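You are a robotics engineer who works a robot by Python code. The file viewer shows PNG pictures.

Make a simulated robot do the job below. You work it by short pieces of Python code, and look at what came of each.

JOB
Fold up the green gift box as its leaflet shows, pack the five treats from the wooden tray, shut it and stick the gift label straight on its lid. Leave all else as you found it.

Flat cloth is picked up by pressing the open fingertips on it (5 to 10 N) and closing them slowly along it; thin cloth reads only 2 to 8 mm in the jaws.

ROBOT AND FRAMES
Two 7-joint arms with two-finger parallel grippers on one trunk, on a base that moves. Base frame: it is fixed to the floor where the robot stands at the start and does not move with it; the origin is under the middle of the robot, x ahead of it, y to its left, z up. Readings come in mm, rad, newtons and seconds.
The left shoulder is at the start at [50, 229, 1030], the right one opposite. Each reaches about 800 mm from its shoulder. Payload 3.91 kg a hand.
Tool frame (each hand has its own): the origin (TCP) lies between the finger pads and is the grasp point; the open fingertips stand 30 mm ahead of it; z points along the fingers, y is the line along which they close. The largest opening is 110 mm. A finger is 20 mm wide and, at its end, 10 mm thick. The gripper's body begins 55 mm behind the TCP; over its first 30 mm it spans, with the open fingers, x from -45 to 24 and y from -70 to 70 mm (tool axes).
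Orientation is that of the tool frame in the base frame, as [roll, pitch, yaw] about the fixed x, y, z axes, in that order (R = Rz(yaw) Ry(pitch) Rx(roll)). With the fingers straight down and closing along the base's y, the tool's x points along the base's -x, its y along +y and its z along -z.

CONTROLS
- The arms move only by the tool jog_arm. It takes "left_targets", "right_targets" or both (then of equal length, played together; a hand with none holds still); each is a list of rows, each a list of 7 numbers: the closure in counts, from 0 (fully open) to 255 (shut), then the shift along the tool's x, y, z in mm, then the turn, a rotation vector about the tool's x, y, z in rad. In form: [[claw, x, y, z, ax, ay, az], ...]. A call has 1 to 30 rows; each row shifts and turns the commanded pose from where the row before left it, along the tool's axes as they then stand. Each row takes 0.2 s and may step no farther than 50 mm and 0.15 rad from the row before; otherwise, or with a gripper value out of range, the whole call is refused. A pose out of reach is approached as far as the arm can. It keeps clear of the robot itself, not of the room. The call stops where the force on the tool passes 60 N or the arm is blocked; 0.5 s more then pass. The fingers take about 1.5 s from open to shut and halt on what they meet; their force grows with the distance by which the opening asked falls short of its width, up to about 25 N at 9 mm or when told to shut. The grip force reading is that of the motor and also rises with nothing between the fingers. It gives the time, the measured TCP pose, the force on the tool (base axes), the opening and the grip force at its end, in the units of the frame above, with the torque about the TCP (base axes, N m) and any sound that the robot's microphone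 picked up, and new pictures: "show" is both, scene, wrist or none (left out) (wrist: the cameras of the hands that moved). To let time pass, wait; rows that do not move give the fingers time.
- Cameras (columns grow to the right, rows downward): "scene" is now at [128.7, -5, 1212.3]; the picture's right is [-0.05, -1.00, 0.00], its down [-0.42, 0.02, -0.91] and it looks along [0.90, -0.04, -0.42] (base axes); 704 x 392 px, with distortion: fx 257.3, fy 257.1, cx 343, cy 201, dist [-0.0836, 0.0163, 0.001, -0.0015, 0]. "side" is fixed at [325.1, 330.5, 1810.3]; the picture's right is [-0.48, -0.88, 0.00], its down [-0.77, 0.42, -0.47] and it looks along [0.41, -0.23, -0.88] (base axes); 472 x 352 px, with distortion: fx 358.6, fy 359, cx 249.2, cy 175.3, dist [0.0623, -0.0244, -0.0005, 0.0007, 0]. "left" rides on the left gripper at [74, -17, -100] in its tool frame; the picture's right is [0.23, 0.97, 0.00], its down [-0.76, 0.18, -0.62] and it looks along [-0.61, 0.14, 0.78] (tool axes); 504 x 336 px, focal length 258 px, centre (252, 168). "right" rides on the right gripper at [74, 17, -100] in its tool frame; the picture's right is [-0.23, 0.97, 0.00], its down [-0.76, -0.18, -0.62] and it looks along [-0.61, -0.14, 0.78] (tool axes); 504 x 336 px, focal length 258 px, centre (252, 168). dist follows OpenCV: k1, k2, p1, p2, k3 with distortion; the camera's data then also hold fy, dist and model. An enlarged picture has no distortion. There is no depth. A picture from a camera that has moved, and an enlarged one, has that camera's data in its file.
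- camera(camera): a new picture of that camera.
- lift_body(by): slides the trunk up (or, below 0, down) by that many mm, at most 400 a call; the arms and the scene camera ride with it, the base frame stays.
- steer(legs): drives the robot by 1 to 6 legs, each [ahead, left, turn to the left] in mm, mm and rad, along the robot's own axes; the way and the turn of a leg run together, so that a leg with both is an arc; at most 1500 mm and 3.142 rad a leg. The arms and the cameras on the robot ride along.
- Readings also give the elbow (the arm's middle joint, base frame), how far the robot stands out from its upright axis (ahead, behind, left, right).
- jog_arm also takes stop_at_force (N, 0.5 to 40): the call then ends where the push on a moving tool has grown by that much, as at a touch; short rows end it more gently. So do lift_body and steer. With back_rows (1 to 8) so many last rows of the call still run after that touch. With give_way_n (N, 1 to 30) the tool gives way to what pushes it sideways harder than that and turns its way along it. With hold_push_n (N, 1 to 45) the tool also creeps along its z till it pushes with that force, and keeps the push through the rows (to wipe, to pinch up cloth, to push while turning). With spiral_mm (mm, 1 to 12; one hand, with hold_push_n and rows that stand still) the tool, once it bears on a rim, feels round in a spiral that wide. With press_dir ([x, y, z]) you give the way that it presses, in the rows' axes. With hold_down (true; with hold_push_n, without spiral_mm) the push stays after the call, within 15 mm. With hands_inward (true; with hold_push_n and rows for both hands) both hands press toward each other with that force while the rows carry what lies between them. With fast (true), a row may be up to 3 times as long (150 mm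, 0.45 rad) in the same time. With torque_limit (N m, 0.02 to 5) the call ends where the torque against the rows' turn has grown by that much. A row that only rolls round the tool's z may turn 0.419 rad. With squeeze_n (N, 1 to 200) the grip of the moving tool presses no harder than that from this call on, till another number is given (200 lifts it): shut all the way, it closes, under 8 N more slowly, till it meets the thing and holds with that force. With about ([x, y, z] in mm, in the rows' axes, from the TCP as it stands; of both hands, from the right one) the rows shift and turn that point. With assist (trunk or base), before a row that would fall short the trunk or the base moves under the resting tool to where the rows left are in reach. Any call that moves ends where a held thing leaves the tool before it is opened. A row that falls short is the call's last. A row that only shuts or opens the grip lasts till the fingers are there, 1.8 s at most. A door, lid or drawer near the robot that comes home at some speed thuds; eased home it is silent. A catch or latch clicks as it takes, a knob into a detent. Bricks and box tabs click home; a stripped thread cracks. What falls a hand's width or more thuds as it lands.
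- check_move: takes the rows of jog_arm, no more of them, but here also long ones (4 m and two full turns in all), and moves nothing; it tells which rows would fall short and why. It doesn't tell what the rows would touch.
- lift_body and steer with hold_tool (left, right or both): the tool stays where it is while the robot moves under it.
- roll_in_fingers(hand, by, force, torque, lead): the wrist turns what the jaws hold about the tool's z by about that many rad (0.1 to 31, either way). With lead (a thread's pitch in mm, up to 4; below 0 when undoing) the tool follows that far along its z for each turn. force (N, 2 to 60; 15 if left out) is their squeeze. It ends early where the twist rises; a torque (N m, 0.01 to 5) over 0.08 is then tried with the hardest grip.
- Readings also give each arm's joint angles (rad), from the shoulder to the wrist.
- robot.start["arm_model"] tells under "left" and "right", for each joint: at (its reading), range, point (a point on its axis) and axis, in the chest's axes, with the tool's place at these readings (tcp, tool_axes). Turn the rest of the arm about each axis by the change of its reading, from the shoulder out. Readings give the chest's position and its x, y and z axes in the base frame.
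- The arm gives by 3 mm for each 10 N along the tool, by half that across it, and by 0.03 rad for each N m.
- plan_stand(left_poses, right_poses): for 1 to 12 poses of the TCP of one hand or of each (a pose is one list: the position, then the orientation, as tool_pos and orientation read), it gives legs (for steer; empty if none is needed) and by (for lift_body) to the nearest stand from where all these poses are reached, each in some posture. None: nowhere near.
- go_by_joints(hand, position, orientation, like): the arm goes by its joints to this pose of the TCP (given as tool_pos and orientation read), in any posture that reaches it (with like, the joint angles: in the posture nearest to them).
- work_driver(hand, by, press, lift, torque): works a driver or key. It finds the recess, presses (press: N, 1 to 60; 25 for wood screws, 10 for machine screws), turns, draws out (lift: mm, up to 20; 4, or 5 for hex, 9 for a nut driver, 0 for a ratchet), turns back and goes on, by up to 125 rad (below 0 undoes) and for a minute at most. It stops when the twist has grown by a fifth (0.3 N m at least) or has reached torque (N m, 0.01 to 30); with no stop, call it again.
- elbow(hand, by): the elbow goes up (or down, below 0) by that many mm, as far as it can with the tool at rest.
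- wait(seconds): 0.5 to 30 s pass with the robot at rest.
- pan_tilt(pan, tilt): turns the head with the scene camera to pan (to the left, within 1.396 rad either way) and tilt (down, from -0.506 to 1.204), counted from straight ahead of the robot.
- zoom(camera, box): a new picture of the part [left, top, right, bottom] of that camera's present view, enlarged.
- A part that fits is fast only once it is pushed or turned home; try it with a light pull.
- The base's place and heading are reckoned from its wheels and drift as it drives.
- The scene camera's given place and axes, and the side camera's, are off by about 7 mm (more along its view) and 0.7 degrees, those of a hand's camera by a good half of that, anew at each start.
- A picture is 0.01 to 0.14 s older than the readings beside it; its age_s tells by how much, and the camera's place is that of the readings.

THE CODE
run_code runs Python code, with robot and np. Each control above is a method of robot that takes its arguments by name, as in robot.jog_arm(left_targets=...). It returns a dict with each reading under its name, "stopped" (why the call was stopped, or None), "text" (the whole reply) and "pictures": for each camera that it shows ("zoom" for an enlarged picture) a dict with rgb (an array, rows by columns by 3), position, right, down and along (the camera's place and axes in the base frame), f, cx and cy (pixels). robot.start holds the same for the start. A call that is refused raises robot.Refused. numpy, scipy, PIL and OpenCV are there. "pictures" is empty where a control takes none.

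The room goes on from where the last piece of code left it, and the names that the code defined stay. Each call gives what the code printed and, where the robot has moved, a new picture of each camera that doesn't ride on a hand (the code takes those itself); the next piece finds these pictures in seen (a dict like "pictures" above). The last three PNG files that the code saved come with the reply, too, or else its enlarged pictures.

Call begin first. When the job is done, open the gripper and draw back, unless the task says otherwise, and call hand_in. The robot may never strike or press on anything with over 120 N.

Request:
begin()

```text
The code runs in /workdir/runs/start0.
t: 0.0
left_tool_pos: [389.0, 149.2, 1020.7]
left_orientation: [3.141, -0.001, -3.14]
left_contact_force: [-0.4, 0.6, 0.2]
left_torque: [0.03, -0.02, -0.03]
left_width: 109.9
left_grasp_force: 0.0
left_joint angles: [1.831, 0.693, -1.285, 1.881, -1.223, 1.927, -1.859]
left_elbow: [290.2, 412.2, 1100.5]
right_tool_pos: [406.2, -180.9, 1025.6]
right_orientation: [3.141, 0.0, -3.141]
right_contact_force: [-0.1, 0.1, 0.6]
right_torque: [-0.03, -0.03, 0.01]
right_width: 109.9
right_grasp_force: 0.1
right_joint angles: [1.763, 0.735, -1.199, 1.826, -1.283, 2.011, -1.958]
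right_elbow: [286.5, -423.0, 1082.0]
trunk travel left (down, up): [-250.0, 253.0]
robot x, y, heading: [1.7, -1.9, 0.0]
stands out: [451.0, 295.0, 478.0, 492.0]
chest position: [0.1, -0.4, 1030.7]
chest axes: [[1.0, 0.0, 0.0], [0.0, 1.0, 0.0], [0.0, 0.0, 1.0]]
head pan, tilt: [-0.049, 0.438]
at 0 s; pictures: scene, side
```

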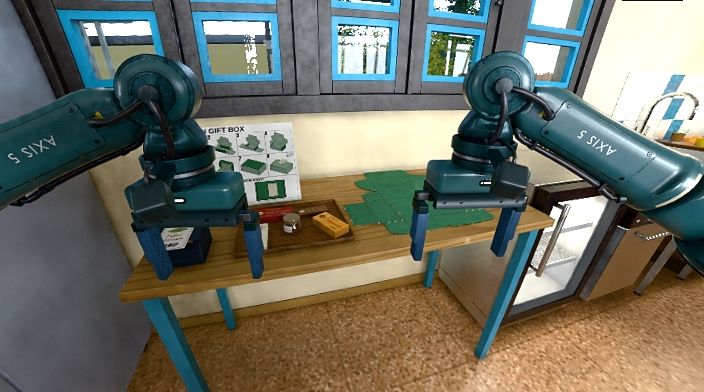

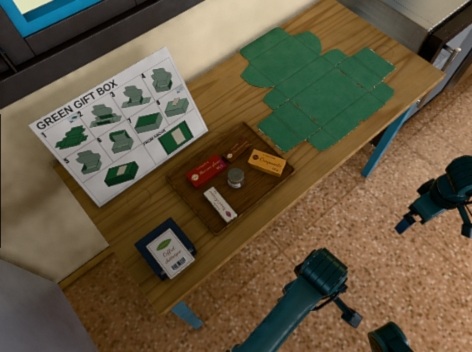

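```python
from PIL import Image
import os
print(os.getcwd())
def save(p,name,scale=1):
    im=Image.fromarray(p['rgb'])
    if scale!=1: im=im.resize((int(im.width*scale),int(im.height*scale)),Image.LANCZOS)
    im.save(name)
r=robot.zoom(camera='side',box=[20,40,215,210]); print(r['text']); save(r['pictures']['zoom'],'a.png')
print({k:v for k,v in r['pictures']['zoom'].items() if k!='rgb'}, r['pictures']['zoom']['rgb'].shape)
r=robot.zoom(camera='side',box=[230,15,410,165]); save(r['pictures']['zoom'],'b.png')
r=robot.zoom(camera='side',box=[125,110,310,290]); save(r['pictures']['zoom'],'c.png')
print(robot.start.keys()); print(robot.start['arm_model'])
```

```text
/workdir/runs/start0
2.08 times; it has an f, cx and cy of its own
{'position': array([ 325.1,  330.5, 1810.3]), 'right': array([-0.4811, -0.8767,  0.    ]), 'down': array([-0.7741,  0.4249, -0.4693]), 'along': array([ 0.4114, -0.2258, -0.8831]), 'f': 746.4, 'cx': 505.1, 'cy': 278.6, 'age_s': 0.086} (351, 472, 3)
dict_keys(['stopped', 'text', 't', 'left_tool_pos', 'left_orientation', 'left_contact_force', 'left_torque', 'left_width', 'left_grasp_force', 'left_joint angles', 'left_elbow', 'right_tool_pos', 'right_orientation', 'right_contact_force', 'right_torque', 'right_width', 'right_grasp_force', 'right_joint angles', 'right_elbow', 'trunk travel left (down, up)', 'robot x, y, heading', 'stands out', 'chest position', 'chest axes', 'head pan, tilt', 'pictures', 'arm_model'])
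{'left': {'at': [1.83015, 0.69237, -1.28474, 1.88112, -1.22382, 1.92737, -1.85912], 'range': [[-1.15192, 2.96706], [-0.40143, 2.56563], [-2.56563, 2.56563], [0.03491, 2.51327], [-2.86234, 2.86234], [-2.00713, 2.00713], [-3.00197, 3.00197]], 'point': [[50.0, 164.6, 0.0], [50.0, 229.0, 0.0], [119.2, 288.4, 18.4], [291.0, 412.1, 69.8], [334.1, 333.6, 109.7], [388.6, 150.3, 180.9], [388.7, 150.3, 125.9]], 'axis': [[0.0, -1.0, 0.0], [-0.2565, 0.0, 0.9666], [-0.744, -0.6384, -0.1974], [0.4201, -0.2172, -0.8811], [-0.2676, 0.8981, -0.3489], [0.9583, 0.2857, 0.0005], [-0.0004, -0.0003, 1.0]], 'slides': [False, False, False, False, False, False, False], 'tcp': [388.7, 150.4, -9.1], 'tool_axes': [[-1.0, -0.0013, -0.0004], [-0.0013, 1.0, 0.0003], [0.0004, 0.0003, -1.0]]}, 'right': {'at': [1.76348, 0.73426, -1.19869, 1.82544, -1.28229, 2.00992, -1.95843], 'range': [[-1.15192, 2.96706], [-0.40143, 2.56563], [-2.56563, 2.56563], [0.03491, 2.51327], [-2.86234, 2.86234], [-2.00713, 2.00713], [-3.00197, 3.00197]], 'point': [[50.0, -164.6, 0.0], [50.0, -229.0, 0.0], [117.8, -291.3, 13.2], [286.7, -422.9, 53.6], [336.4, -351.9, 99.6], [406.1, -181.0, 186.3], [406.1, -181.0, 131.3]], 'axis': [[0.0, -1.0, 0.0], [0.1916, 0.0, -0.9815], [0.7286, -0.67, 0.1422], [-0.4176, -0.2699, 0.8676], [0.3419, 0.838, 0.4252], [-0.9259, 0.3778, -0.0001], [0.0001, 0.0, -1.0]], 'slides': [False, False, False, False, False, False, False], 'tcp': [406.2, -181.0, -3.7], 'tool_axes': [[-1.0, -0.0002, -0.0001], [-0.0002, 1.0, 0.0], [0.0001, 0.0, -1.0]]}}
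at 0 s; pictures: a.png, b.png, c.png
```

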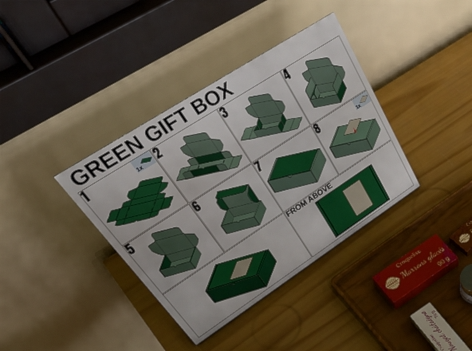

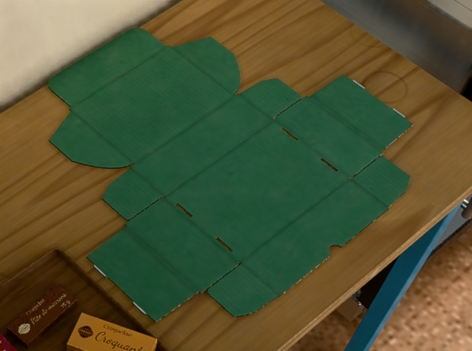

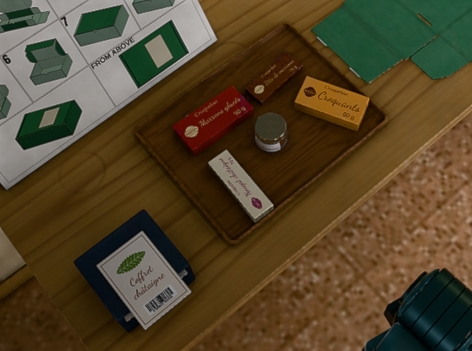

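```python
def zz(cam,box,name,scale=2):
    r=robot.zoom(camera=cam,box=box); p=r['pictures']['zoom']; save(p,name,scale); return p
zz('side',[45,85,125,145],'a.png')
zz('side',[110,55,190,115],'b.png')
zz('side',[70,125,150,185],'c.png')
```

```text
at 0 s; pictures: a.png, b.png, c.png
```

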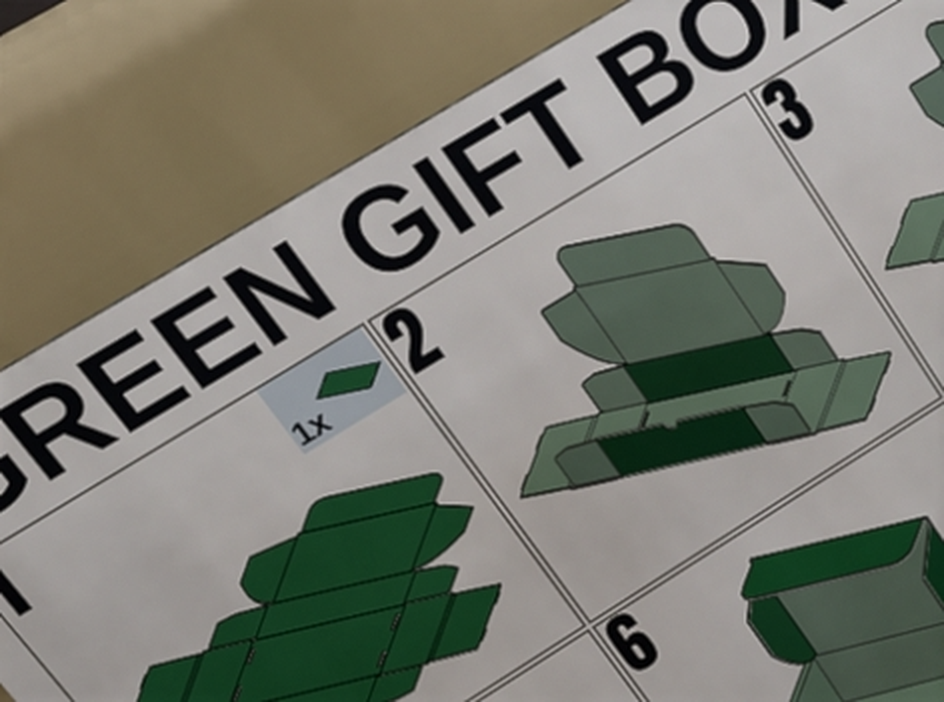

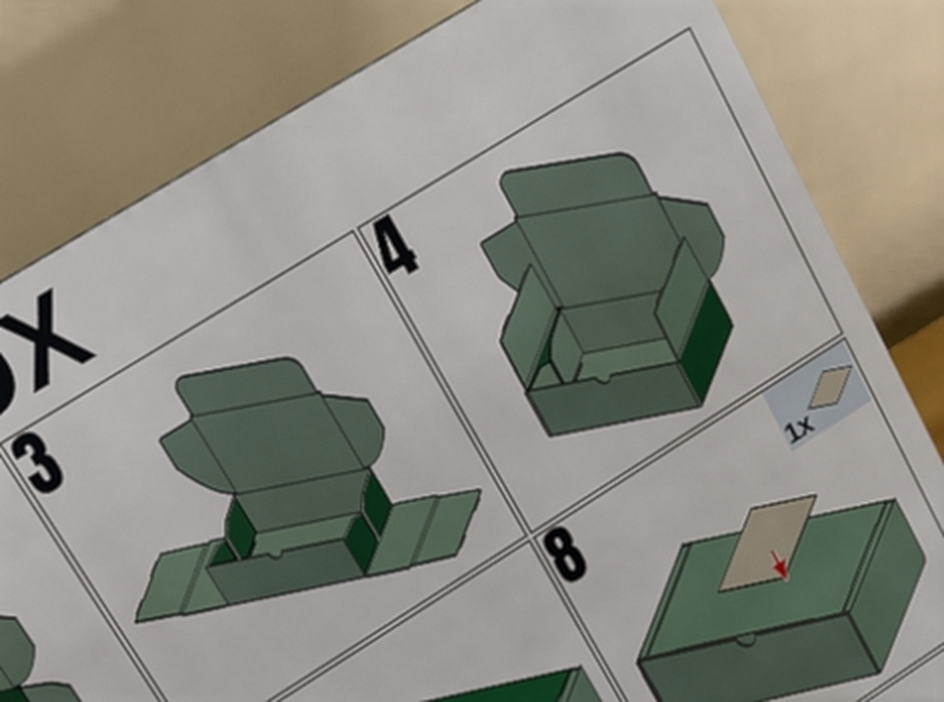

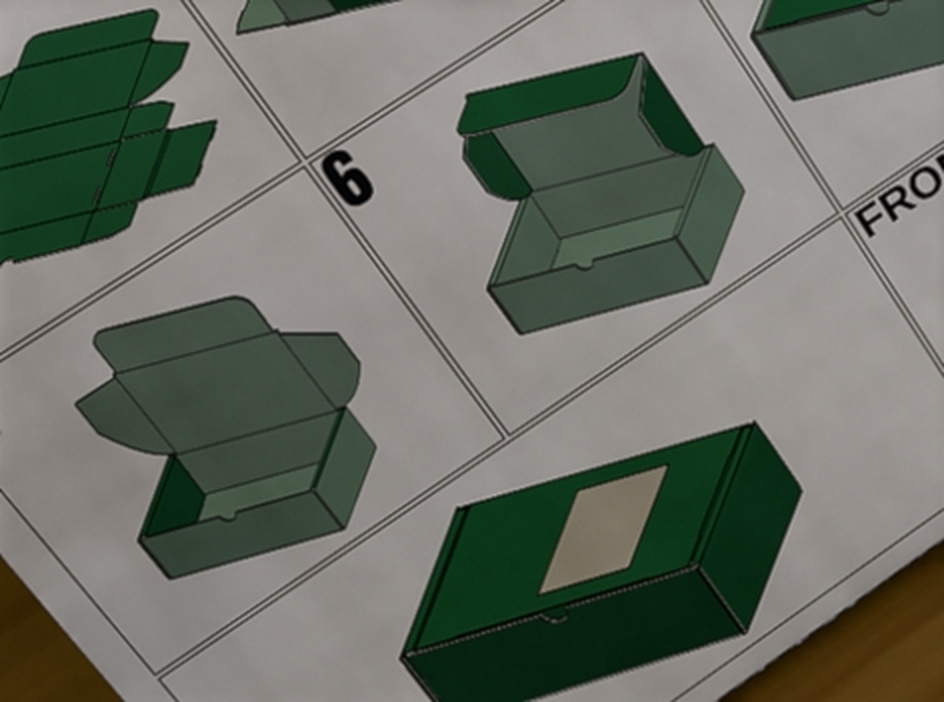

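```python
zz('side',[125,90,205,150],'a.png')
zz('scene',[195,115,310,205],'b.png')
zz('scene',[335,160,510,250],'c.png')
```

```text
at 0 s; pictures: a.png, b.png, c.png
```

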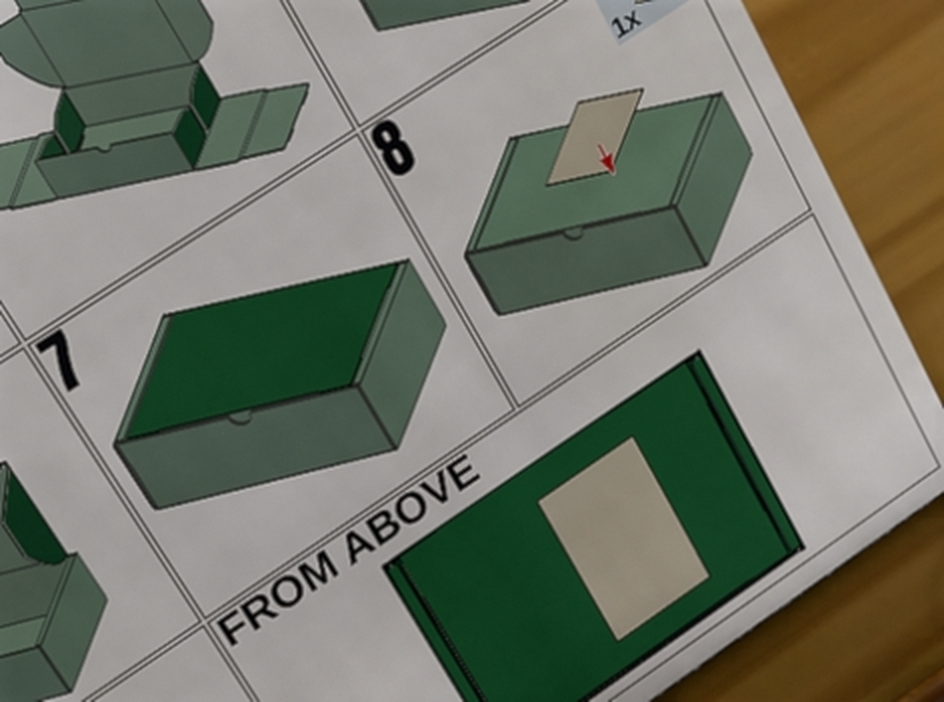

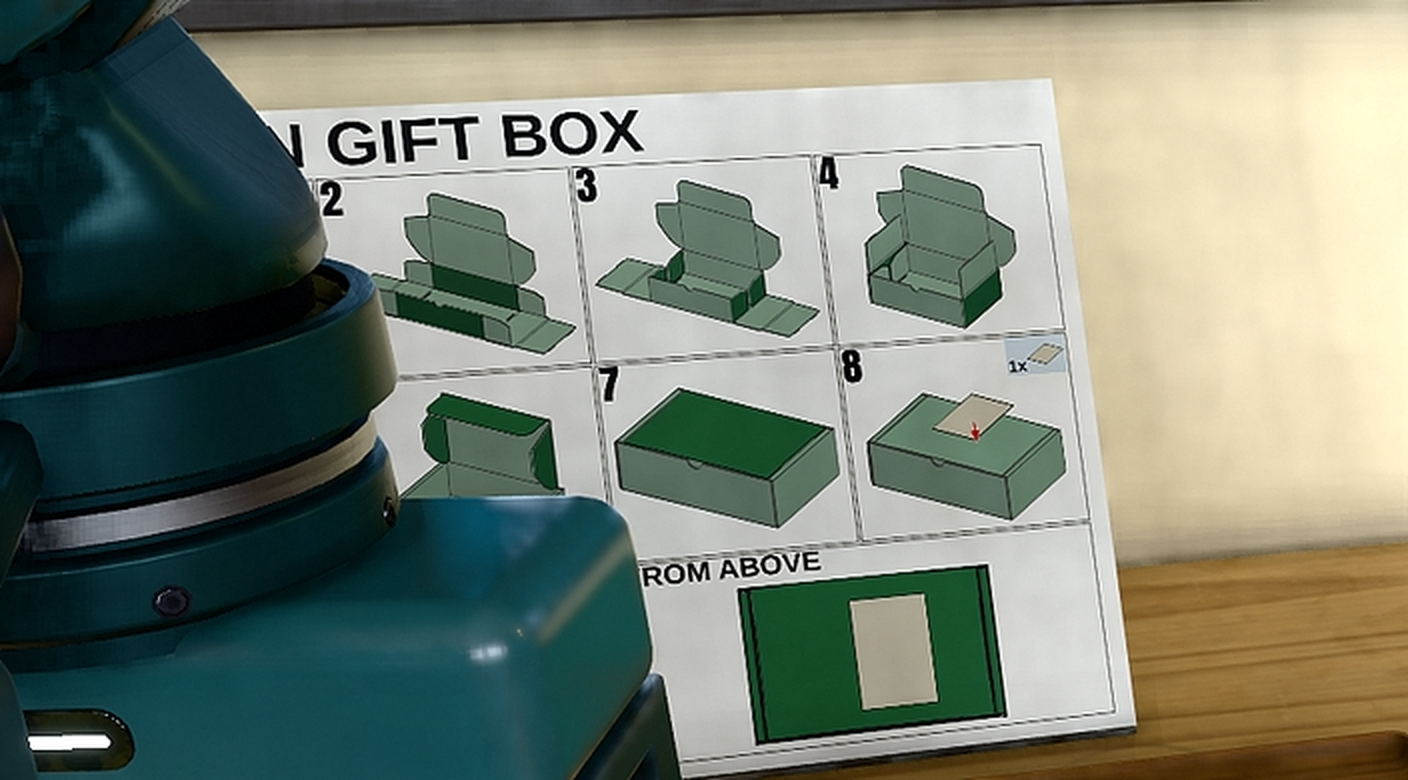

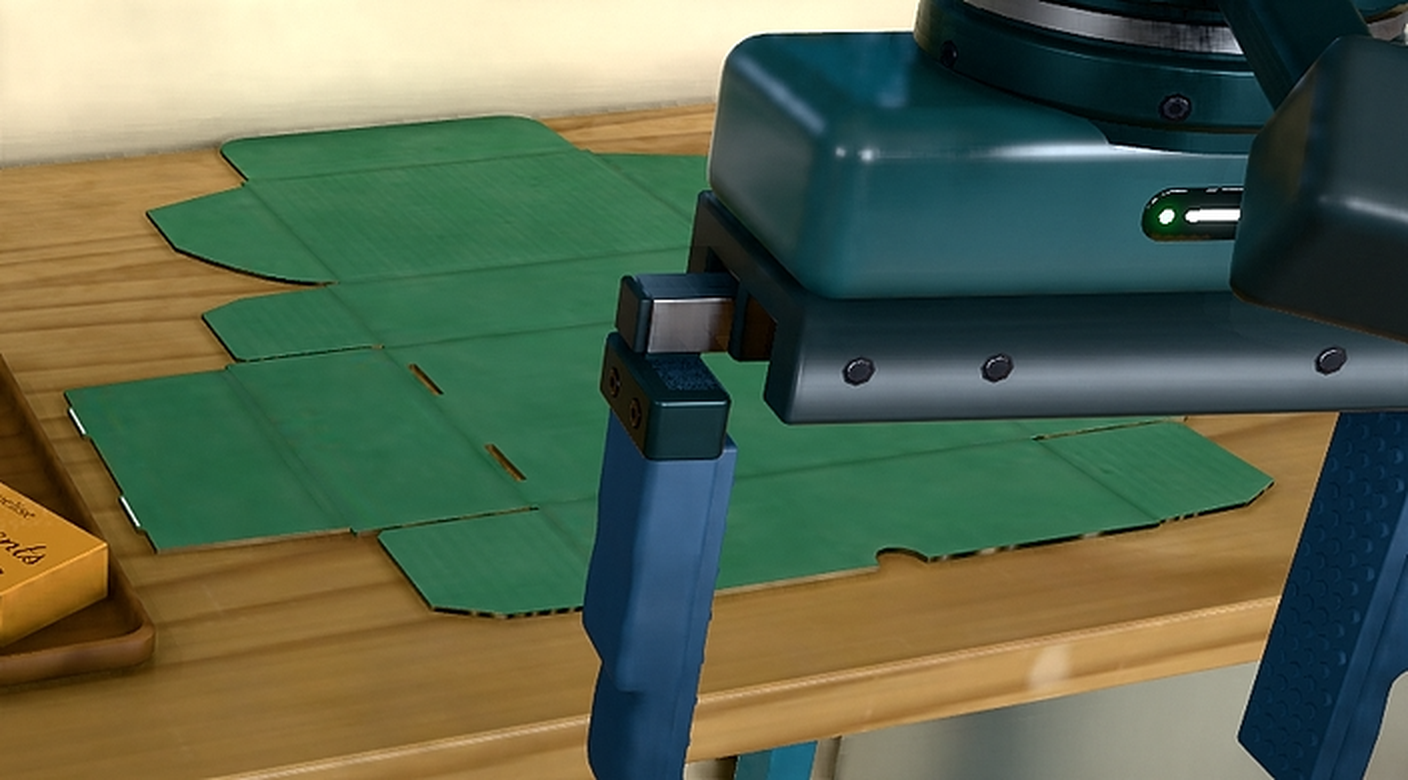

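```python
import cv2
from scipy.spatial.transform import Rotation as Rot
def ray(p,u,v):
    if 'dist' in p and p.get('dist') is not None:
        K=np.array([[p['f'],0,p['cx']],[0,p.get('fy',p['f']),p['cy']],[0,0,1]])
        x,y=cv2.undistortPoints(np.array([[[u,v]]],float),K,np.array(p['dist'],float))[0,0]
    else:
        x=(u-p['cx'])/p['f']; y=(v-p['cy'])/p['f']
    d=np.array(p['along'])+x*np.array(p['right'])+y*np.array(p['down'])
    return np.array(p['position'],float), d/np.linalg.norm(d)
def onz(p,u,v,z):
    o,d=ray(p,u,v); return o+d*(z-o[2])/d[2]
def tri(*obs):
    A=np.zeros((3,3));b=np.zeros(3);rs=[]
    for p,u,v in obs:
        o,d=ray(p,u,v); M=np.eye(3)-np.outer(d,d); A+=M;b+=M@o; rs.append((o,M))
    X=np.linalg.solve(A,b); return X,[round(float(np.linalg.norm(M@(X-o))),1) for o,M in rs]
def proj(p,X):
    X=np.atleast_2d(np.array(X,float))-np.array(p['position'])
    x=X@np.array(p['right']);y=X@np.array(p['down']);z=X@np.array(p['along'])
    x=x/z;y=y/z
    if 'dist' in p and p.get('dist') is not None:
        k1,k2,p1,p2,k3=p['dist'];r2=x*x+y*y;f=1+k1*r2+k2*r2*r2+k3*r2**3
        x,y=x*f+2*p1*x*y+p2*(r2+2*x*x), y*f+p1*(r2+2*y*y)+2*p2*x*y
    return np.c_[x*p['f']+p['cx'],y*p.get('fy',p['f'])+p['cy']]
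np.set_printoptions(precision=1,suppress=True,linewidth=160)
ps=zz('side',[230,15,410,165],'a.png',3)
pc=zz('scene',[335,160,510,250],'b.png',2)
print(ps['rgb'].shape,pc['rgb'].shape)
pairs=[((51,141),(147,213)),((103,200),(202,316)),((86,256),(65,392)),((156,320),(156,551)),((409,177),(1272,482)),((185,211),(427,379)),((224,245),(505,463))]
for a,b in pairs: print(tri((ps,*a),(pc,b[0]/2,b[1]/2)))
```

```text
(351, 472, 3) (390, 704, 3)
(array([1168.9, -101.1,  811.2]), [3.9, 3.9])
(array([1029.8, -115.7,  809. ]), [4.5, 4.5])
(array([954.7, -44. , 805.5]), [4.1, 4.1])
(array([812.9, -74.7, 804.3]), [2.3, 2.3])
(array([ 844.2, -550. ,  805.3]), [4.2, 4.2])
(array([ 952.4, -212.1,  809.3]), [4.3, 4.3])
(array([ 873.4, -229.2,  807. ]), [3.9, 3.9])
at 0 s; pictures: a.png, b.png
```

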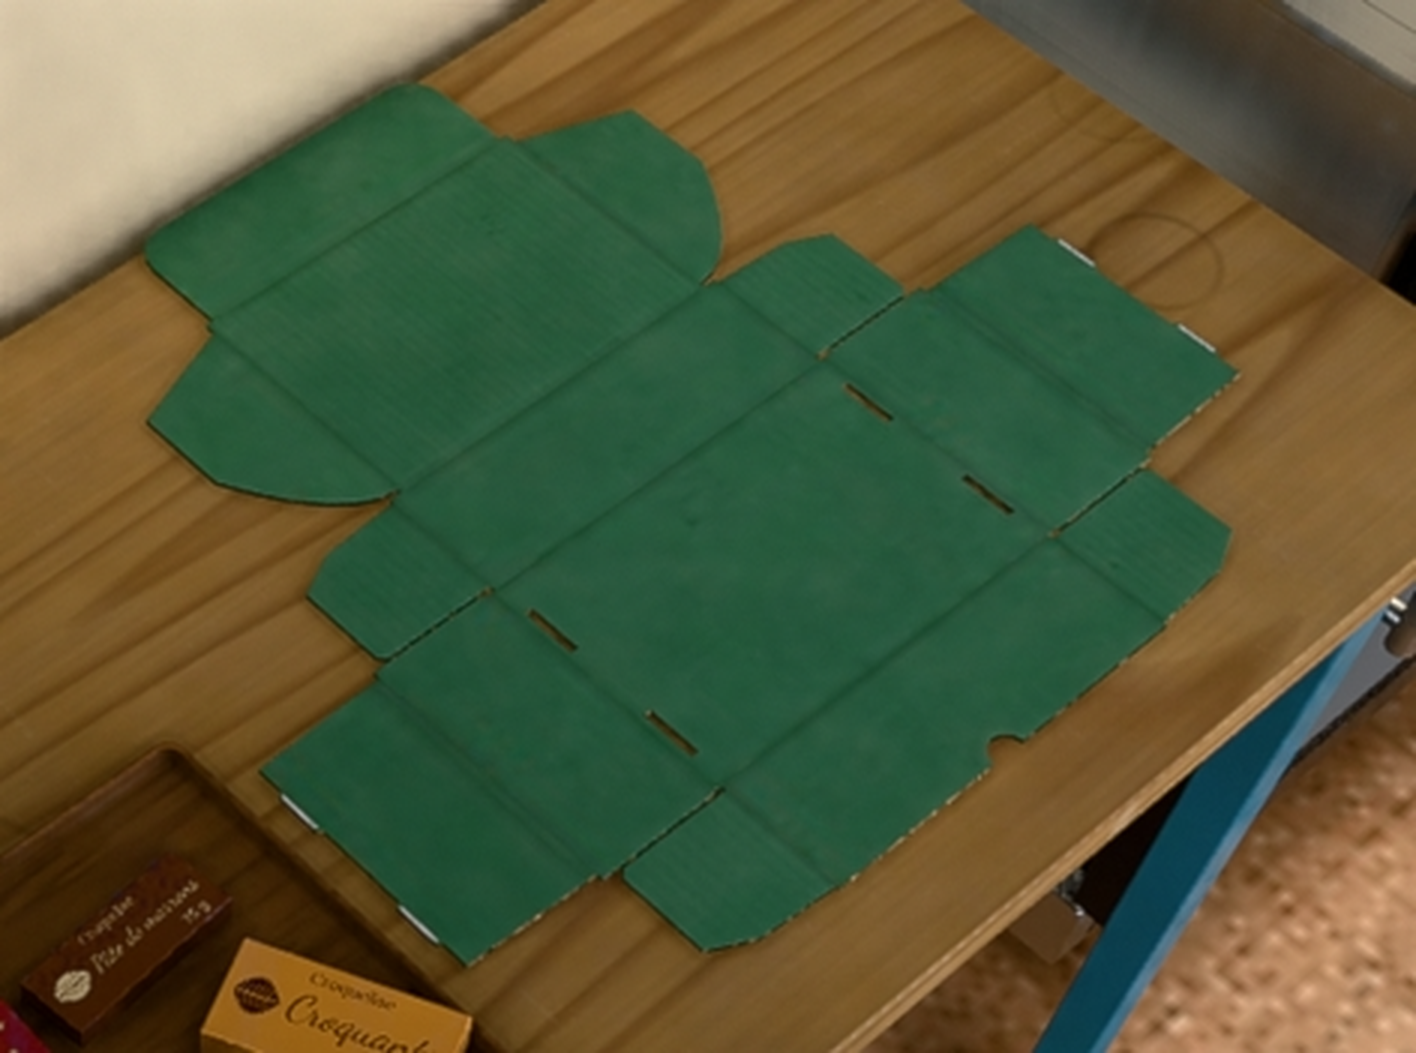

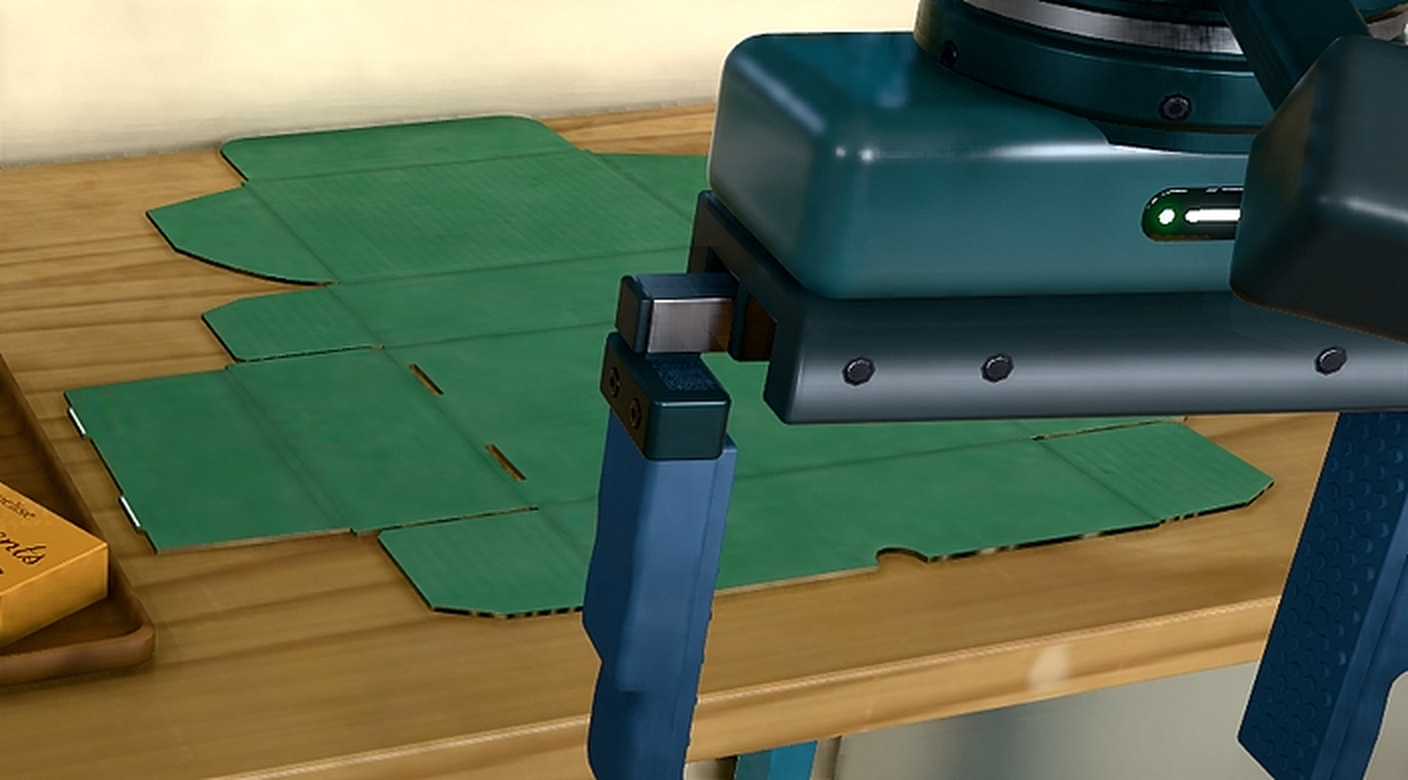

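```python
def ortho(p,z,xr,yr,res=1.0,grid=50,name=None,R=None,O=None):
    # image: up = +x, left = +y
    xs=np.arange(xr[1],xr[0],-res); ys=np.arange(yr[1],yr[0],-res)
    X,Y=np.meshgrid(xs,ys,indexing='ij')
    P=np.c_[X.ravel(),Y.ravel(),np.full(X.size,z)]
    if R is not None: P=P@R.T+O
    uv=proj(p,P).astype(np.float32)
    im=cv2.remap(p['rgb'],uv[:,0].reshape(X.shape),uv[:,1].reshape(X.shape),cv2.INTER_CUBIC)
    im=np.ascontiguousarray(im)
    if grid:
        ov=im.copy()
        for x in np.arange(np.ceil(xr[0]/grid)*grid,xr[1],grid):
            r=int(round((xr[1]-x)/res)); cv2.line(ov,(0,r),(im.shape[1],r),(255,255,255),1); cv2.putText(im,str(int(x)),(2,r-2),0,0.4,(255,255,0),1);cv2.putText(ov,str(int(x)),(2,r-2),0,0.4,(255,255,0),1)
        for y in np.arange(np.ceil(yr[0]/grid)*grid,yr[1],grid):
            c=int(round((yr[1]-y)/res)); cv2.line(ov,(c,0),(c,im.shape[0]),(255,255,255),1); cv2.putText(im,str(int(y)),(c+2,12),0,0.4,(255,255,0),1);cv2.putText(ov,str(int(y)),(c+2,12),0,0.4,(255,255,0),1)
        im=cv2.addWeighted(im,0.75,ov,0.25,0)
    if name: Image.fromarray(im).save(name)
    return im
pw=robot.zoom(camera='side',box=[0,0,472,352])['pictures']['zoom']
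ortho(pw,805,(500,1400),(-800,700),1.0,100,'a.png')
ortho(ps,805,(720,1320),(-620,0),0.5,50,'b.png');
```

```text
at 0 s; pictures: a.png, b.png
```

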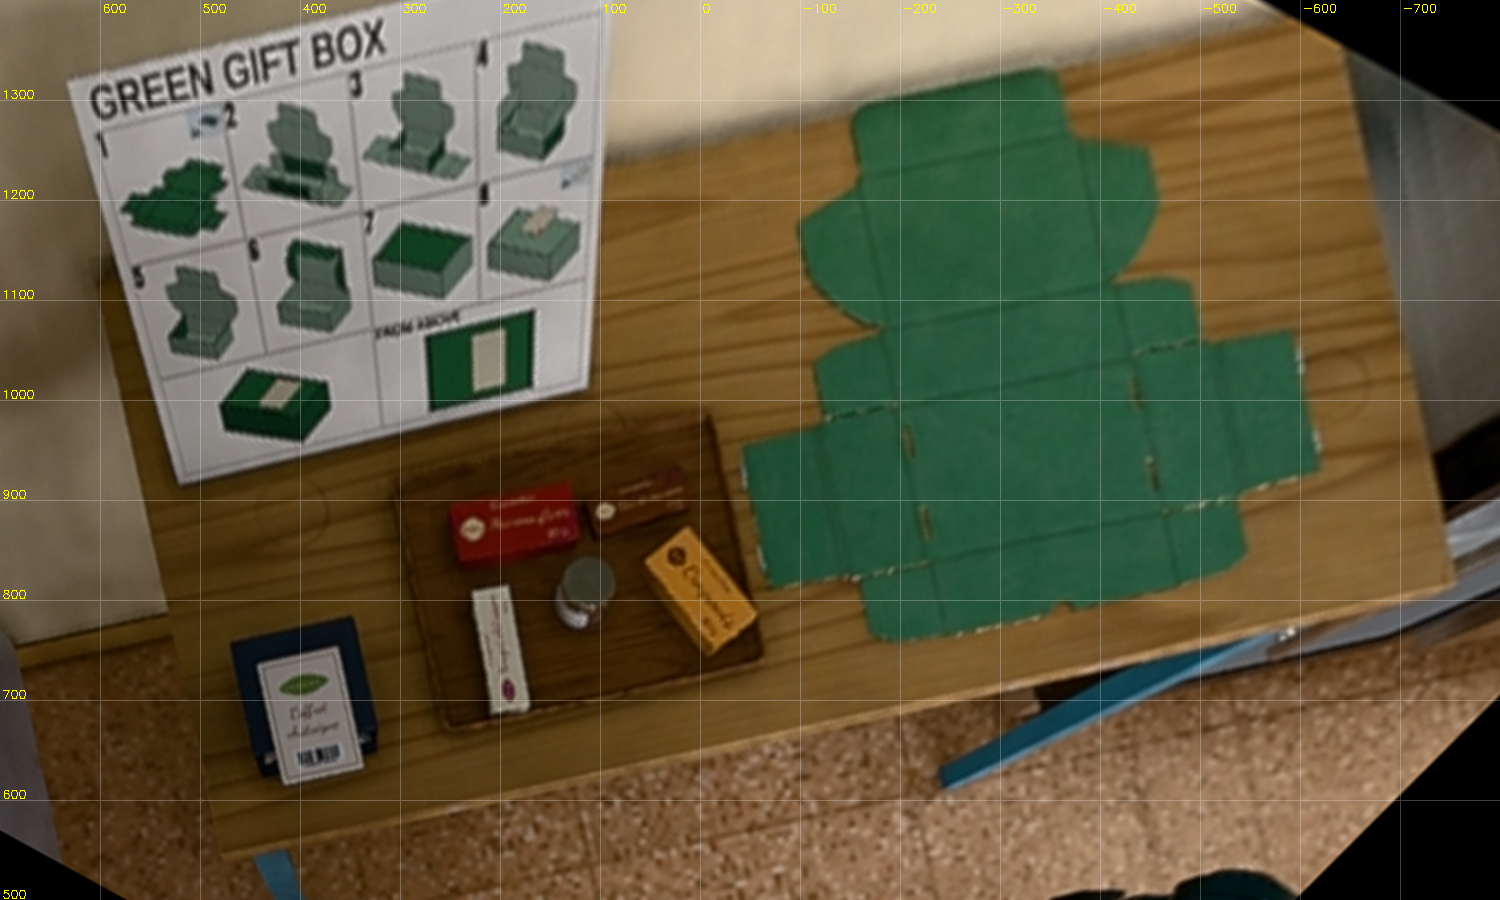

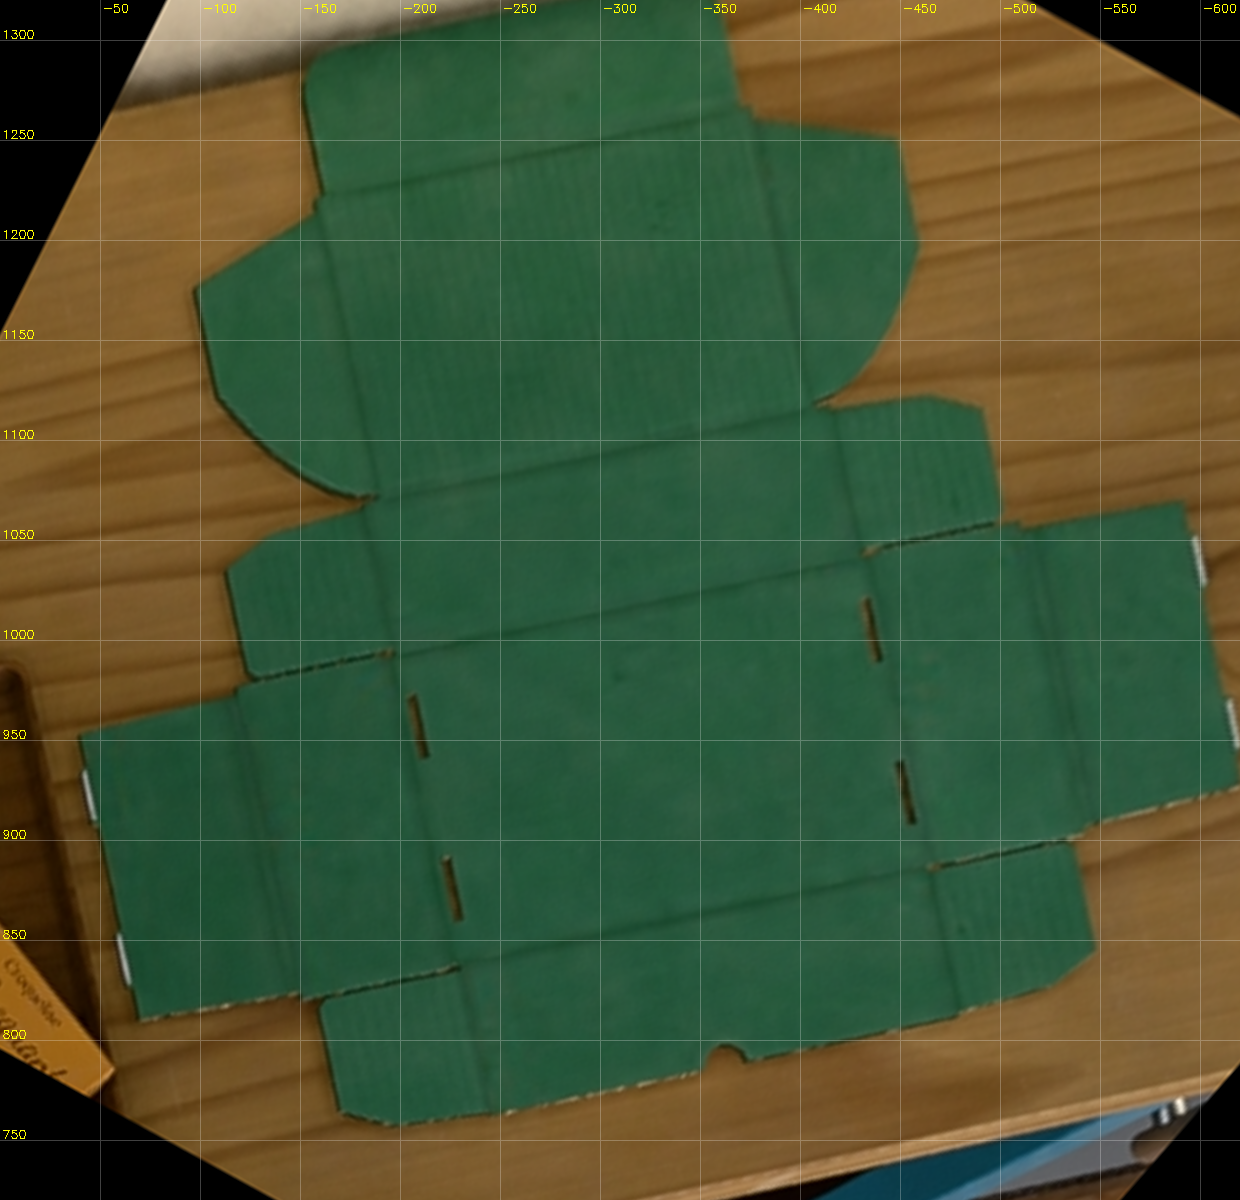

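```python
r=robot.steer(legs=[[0,0,0.216],[180,-520,0]]); print(r['text'])
r=robot.pan_tilt(pan=0,tilt=1.0); save(r['pictures']['scene'],'a.png',2)
```

```text
t: 5.9
left_tool_pos: [637.8, -242.0, 1021.0]
left_orientation: [-3.141, 0.001, -2.921]
left_contact_force: [-0.4, -0.1, 0.0]
left_torque: [-0.03, -0.01, 0.04]
left_width: 109.9
left_grasp_force: 0.0
left_joint angles: [1.831, 0.693, -1.285, 1.881, -1.223, 1.927, -1.859]
left_elbow: [487.2, -7.9, 1102.7]
right_tool_pos: [727.3, -561.4, 1025.6]
right_orientation: [-3.141, 0.003, -2.923]
right_contact_force: [0.4, 0.2, 0.2]
right_torque: [0.0, -0.01, 0.04]
right_width: 109.9
right_grasp_force: 0.0
right_joint angles: [1.763, 0.735, -1.199, 1.826, -1.283, 2.011, -1.958]
right_elbow: [664.3, -822.6, 1088.6]
trunk travel left (down, up): [-250.0, 253.0]
robot x, y, heading: [293.9, -471.6, 0.219]
stands out: [451.0, 295.0, 478.0, 492.0]
chest position: [291.3, -473.0, 1030.0]
chest axes: [[0.9764, 0.2161, 0.0001], [-0.2161, 0.9764, -0.0003], [-0.0001, 0.0003, 1.0]]
head pan, tilt: [-0.049, 0.438]
at 7 s; pictures: scene, side, a.png
```

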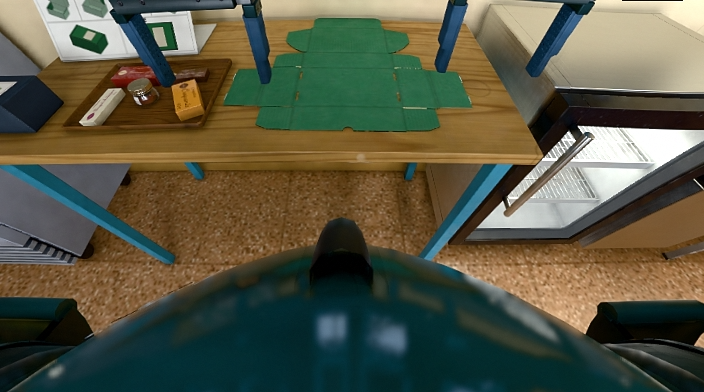

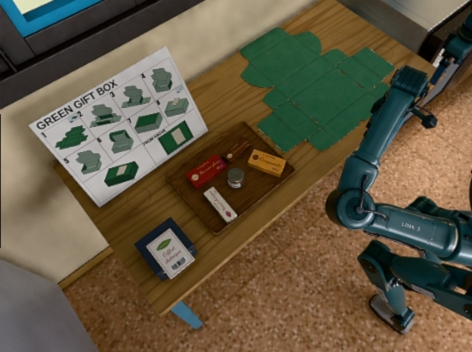

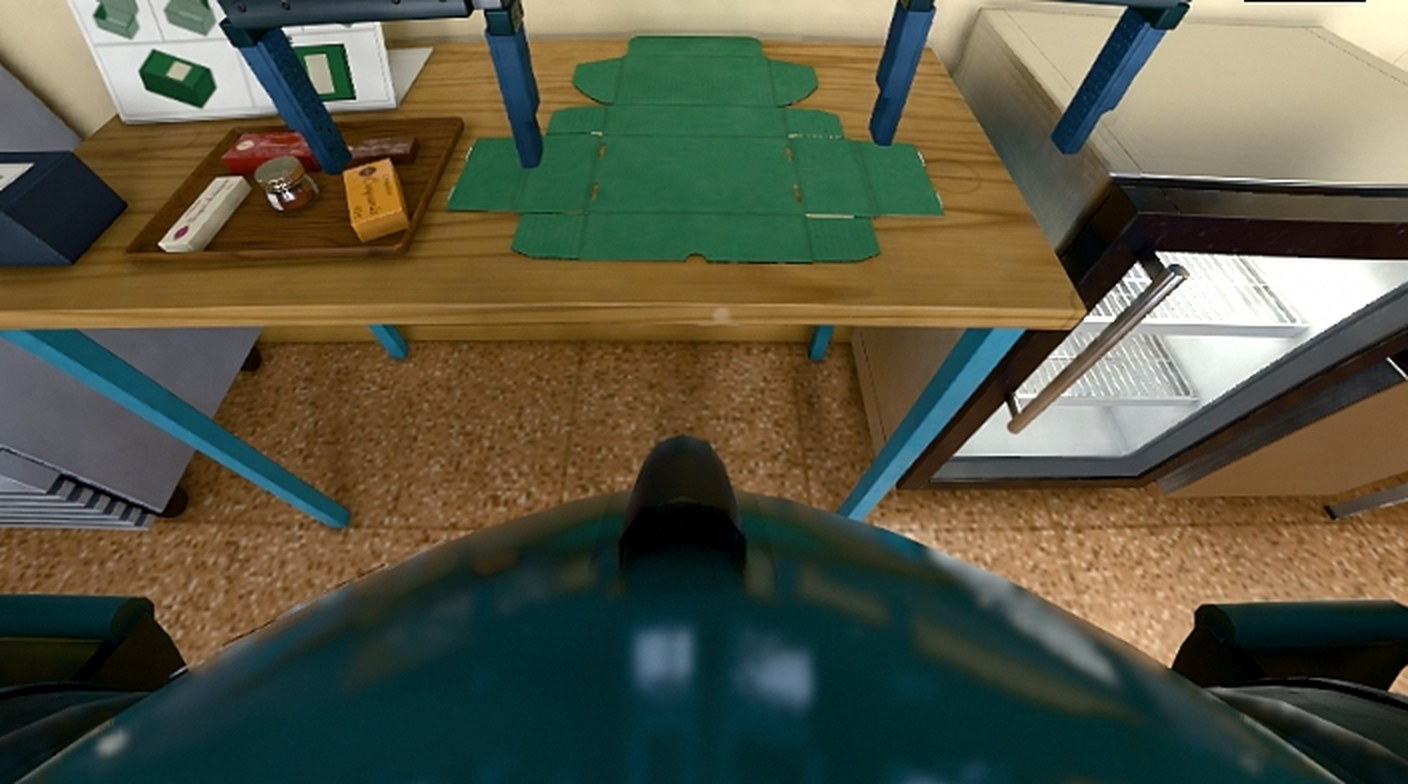

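```python
TH=0.216
RW=Rot.from_euler('z',TH).as_matrix(); OW=RW@np.array([635.,-526.,0])
def toW(p): return (np.array(p,float)-OW)@RW
def toB(p): return np.array(p,float)@RW.T+OW
S={'r':None}; CL={'left':0,'right':0}
def upd(r):
    if 'left_tool_pos' in r: S['r']=r
    return r
def pose(h,r=None):
    r=r or S['r']; return toW(r[h+'_tool_pos']), RW.T@Rot.from_euler('xyz',r[h+'_orientation']).as_matrix()
def rx(a): return Rot.from_euler('x',a,degrees=True).as_matrix()
def ry(a): return Rot.from_euler('y',a,degrees=True).as_matrix()
def rz(a): return Rot.from_euler('z',a,degrees=True).as_matrix()
DOWN=np.diag([-1.,1,-1])
TIP=30.
def tip(h,r=None):
    p,R=pose(h,r); return p+R[:,2]*TIP
def st(r=None,hs=('left','right')):
    r=r or S['r']
    for h in hs:
        p,R=pose(h,r)
        print(h[0].upper(),'tip',p+R[:,2]*TIP,'z',np.round(R[:,2],2).tolist(),'x',np.round(R[:,0],2).tolist(),'F',np.array(r[h+'_contact_force'])@RW,'w',r[h+'_width'],'g',r[h+'_grasp_force'])
    ex=[l for l in r['text'].split('\n') if not l.startswith(('left_','right_','trunk travel','robot x','stands out','chest','head pan','t:'))]
    if r.get('stopped') or ex: print('  >>',r.get('stopped'),ex)
def mkrows(h,wps,step,rstep,start=None):
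    # wps: list of (tip position, R or None, claw or None); returns list of segments of absolute poses
    p,R=start or pose(h); t=p+R[:,2]*TIP; c=CL[h]; segs=[]
    for w in wps:
        t2=t if w[0] is None else np.array(w[0],float)
        R2=R if len(w)<2 or w[1] is None else w[1]
        c2=c if len(w)<3 or w[2] is None else w[2]
        ang=np.linalg.norm(Rot.from_matrix(R.T@R2).as_rotvec())
        n=max(1,int(np.ceil((np.linalg.norm(t2-t)+TIP*ang)/step-1e-6)),int(np.ceil(ang/rstep)))
        segs.append([t,R,t2,R2,c2,n]); t,R,c=t2,R2,c2
    return segs
def seg2rows(segs):
    rows=[]
    for t,R,t2,R2,c,n in segs:
        rv=Rot.from_matrix(R.T@R2).as_rotvec(); pp=t-R[:,2]*TIP; Rp=R
        for i in range(1,n+1):
            Ri=R@Rot.from_rotvec(rv*i/n).as_matrix(); pi=t+(t2-t)*i/n-Ri[:,2]*TIP
            rows.append([int(c)]+(Rp.T@(pi-pp)).tolist()+(rv/n).tolist()); pp,Rp=pi,Ri
    return rows
def plan(L=None,R=None,step=40,rstep=0.13):
    sg={}
    if L is not None: sg['left']=mkrows('left',L,step,rstep)
    if R is not None: sg['right']=mkrows('right',R,step,rstep)
    if len(sg)==2 and len(sg['left'])==len(sg['right']):
        for a,b in zip(sg['left'],sg['right']): a[5]=b[5]=max(a[5],b[5])
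    rows={h:seg2rows(s) for h,s in sg.items()}
    n=max(len(v) for v in rows.values())
    for h in rows: rows[h]+=[[rows[h][-1][0],0,0,0,0,0,0]]*(n-len(rows[h]))
    return rows,n
def mv(L=None,R=None,step=40,rstep=0.13,quiet=False,**kw):
    rows,n=plan(L,R,step,rstep)
    for i in range(0,n,30):
        r=upd(robot.jog_arm(**{h+'_targets':v[i:i+30] for h,v in rows.items()},**kw))
        for h in rows: CL[h]=rows[h][i:i+30][-1][0]
        if r['stopped']: break
    if not quiet or r['stopped']: st(r,list(rows))
    return r
def chk(L=None,R=None):
    rows,n=plan(L,R,400,1.0)
    print(robot.check_move(**{h+'_targets':v for h,v in rows.items()})['text'])
def cam(c,name=None,scale=2):
    p=robot.camera(camera=c)['pictures'][c]
    if name: save(p,name,scale)
    return p
def pW(p,u,v,z): return toW(onz(p,u,v,z))
def orthoW(p,z,xr,yr,res=0.5,grid=50,name=None): return ortho(p,z,xr,yr,res,grid,name,RW,OW)
upd(robot.wait(seconds=0.5)); st()
print(toW(S['r']['chest position']))
pl=cam('left','a.png'); pr=cam('right','b.png')
r=robot.pan_tilt(pan=0,tilt=0.65)
orthoW(r['pictures']['scene'],805,(-100,650),(-450,900),1,50,'c.png');
```

```text
L tip [-63.7 152.5 991. ] z [0.0, -0.0, -1.0] x [-1.0, -0.0, -0.0] F [-1.1  0.3 -0.8] w 109.9 g 0.1
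R tip [ -44.7 -178.6  995.5] z [0.0, -0.0, -1.0] x [-1.0, -0.0, -0.0] F [-0.  -0.2  0.9] w 109.9 g 0.0
[-451.7    1.2 1030. ]
at 9 s; pictures: scene, side, a.png, b.png, c.png
```

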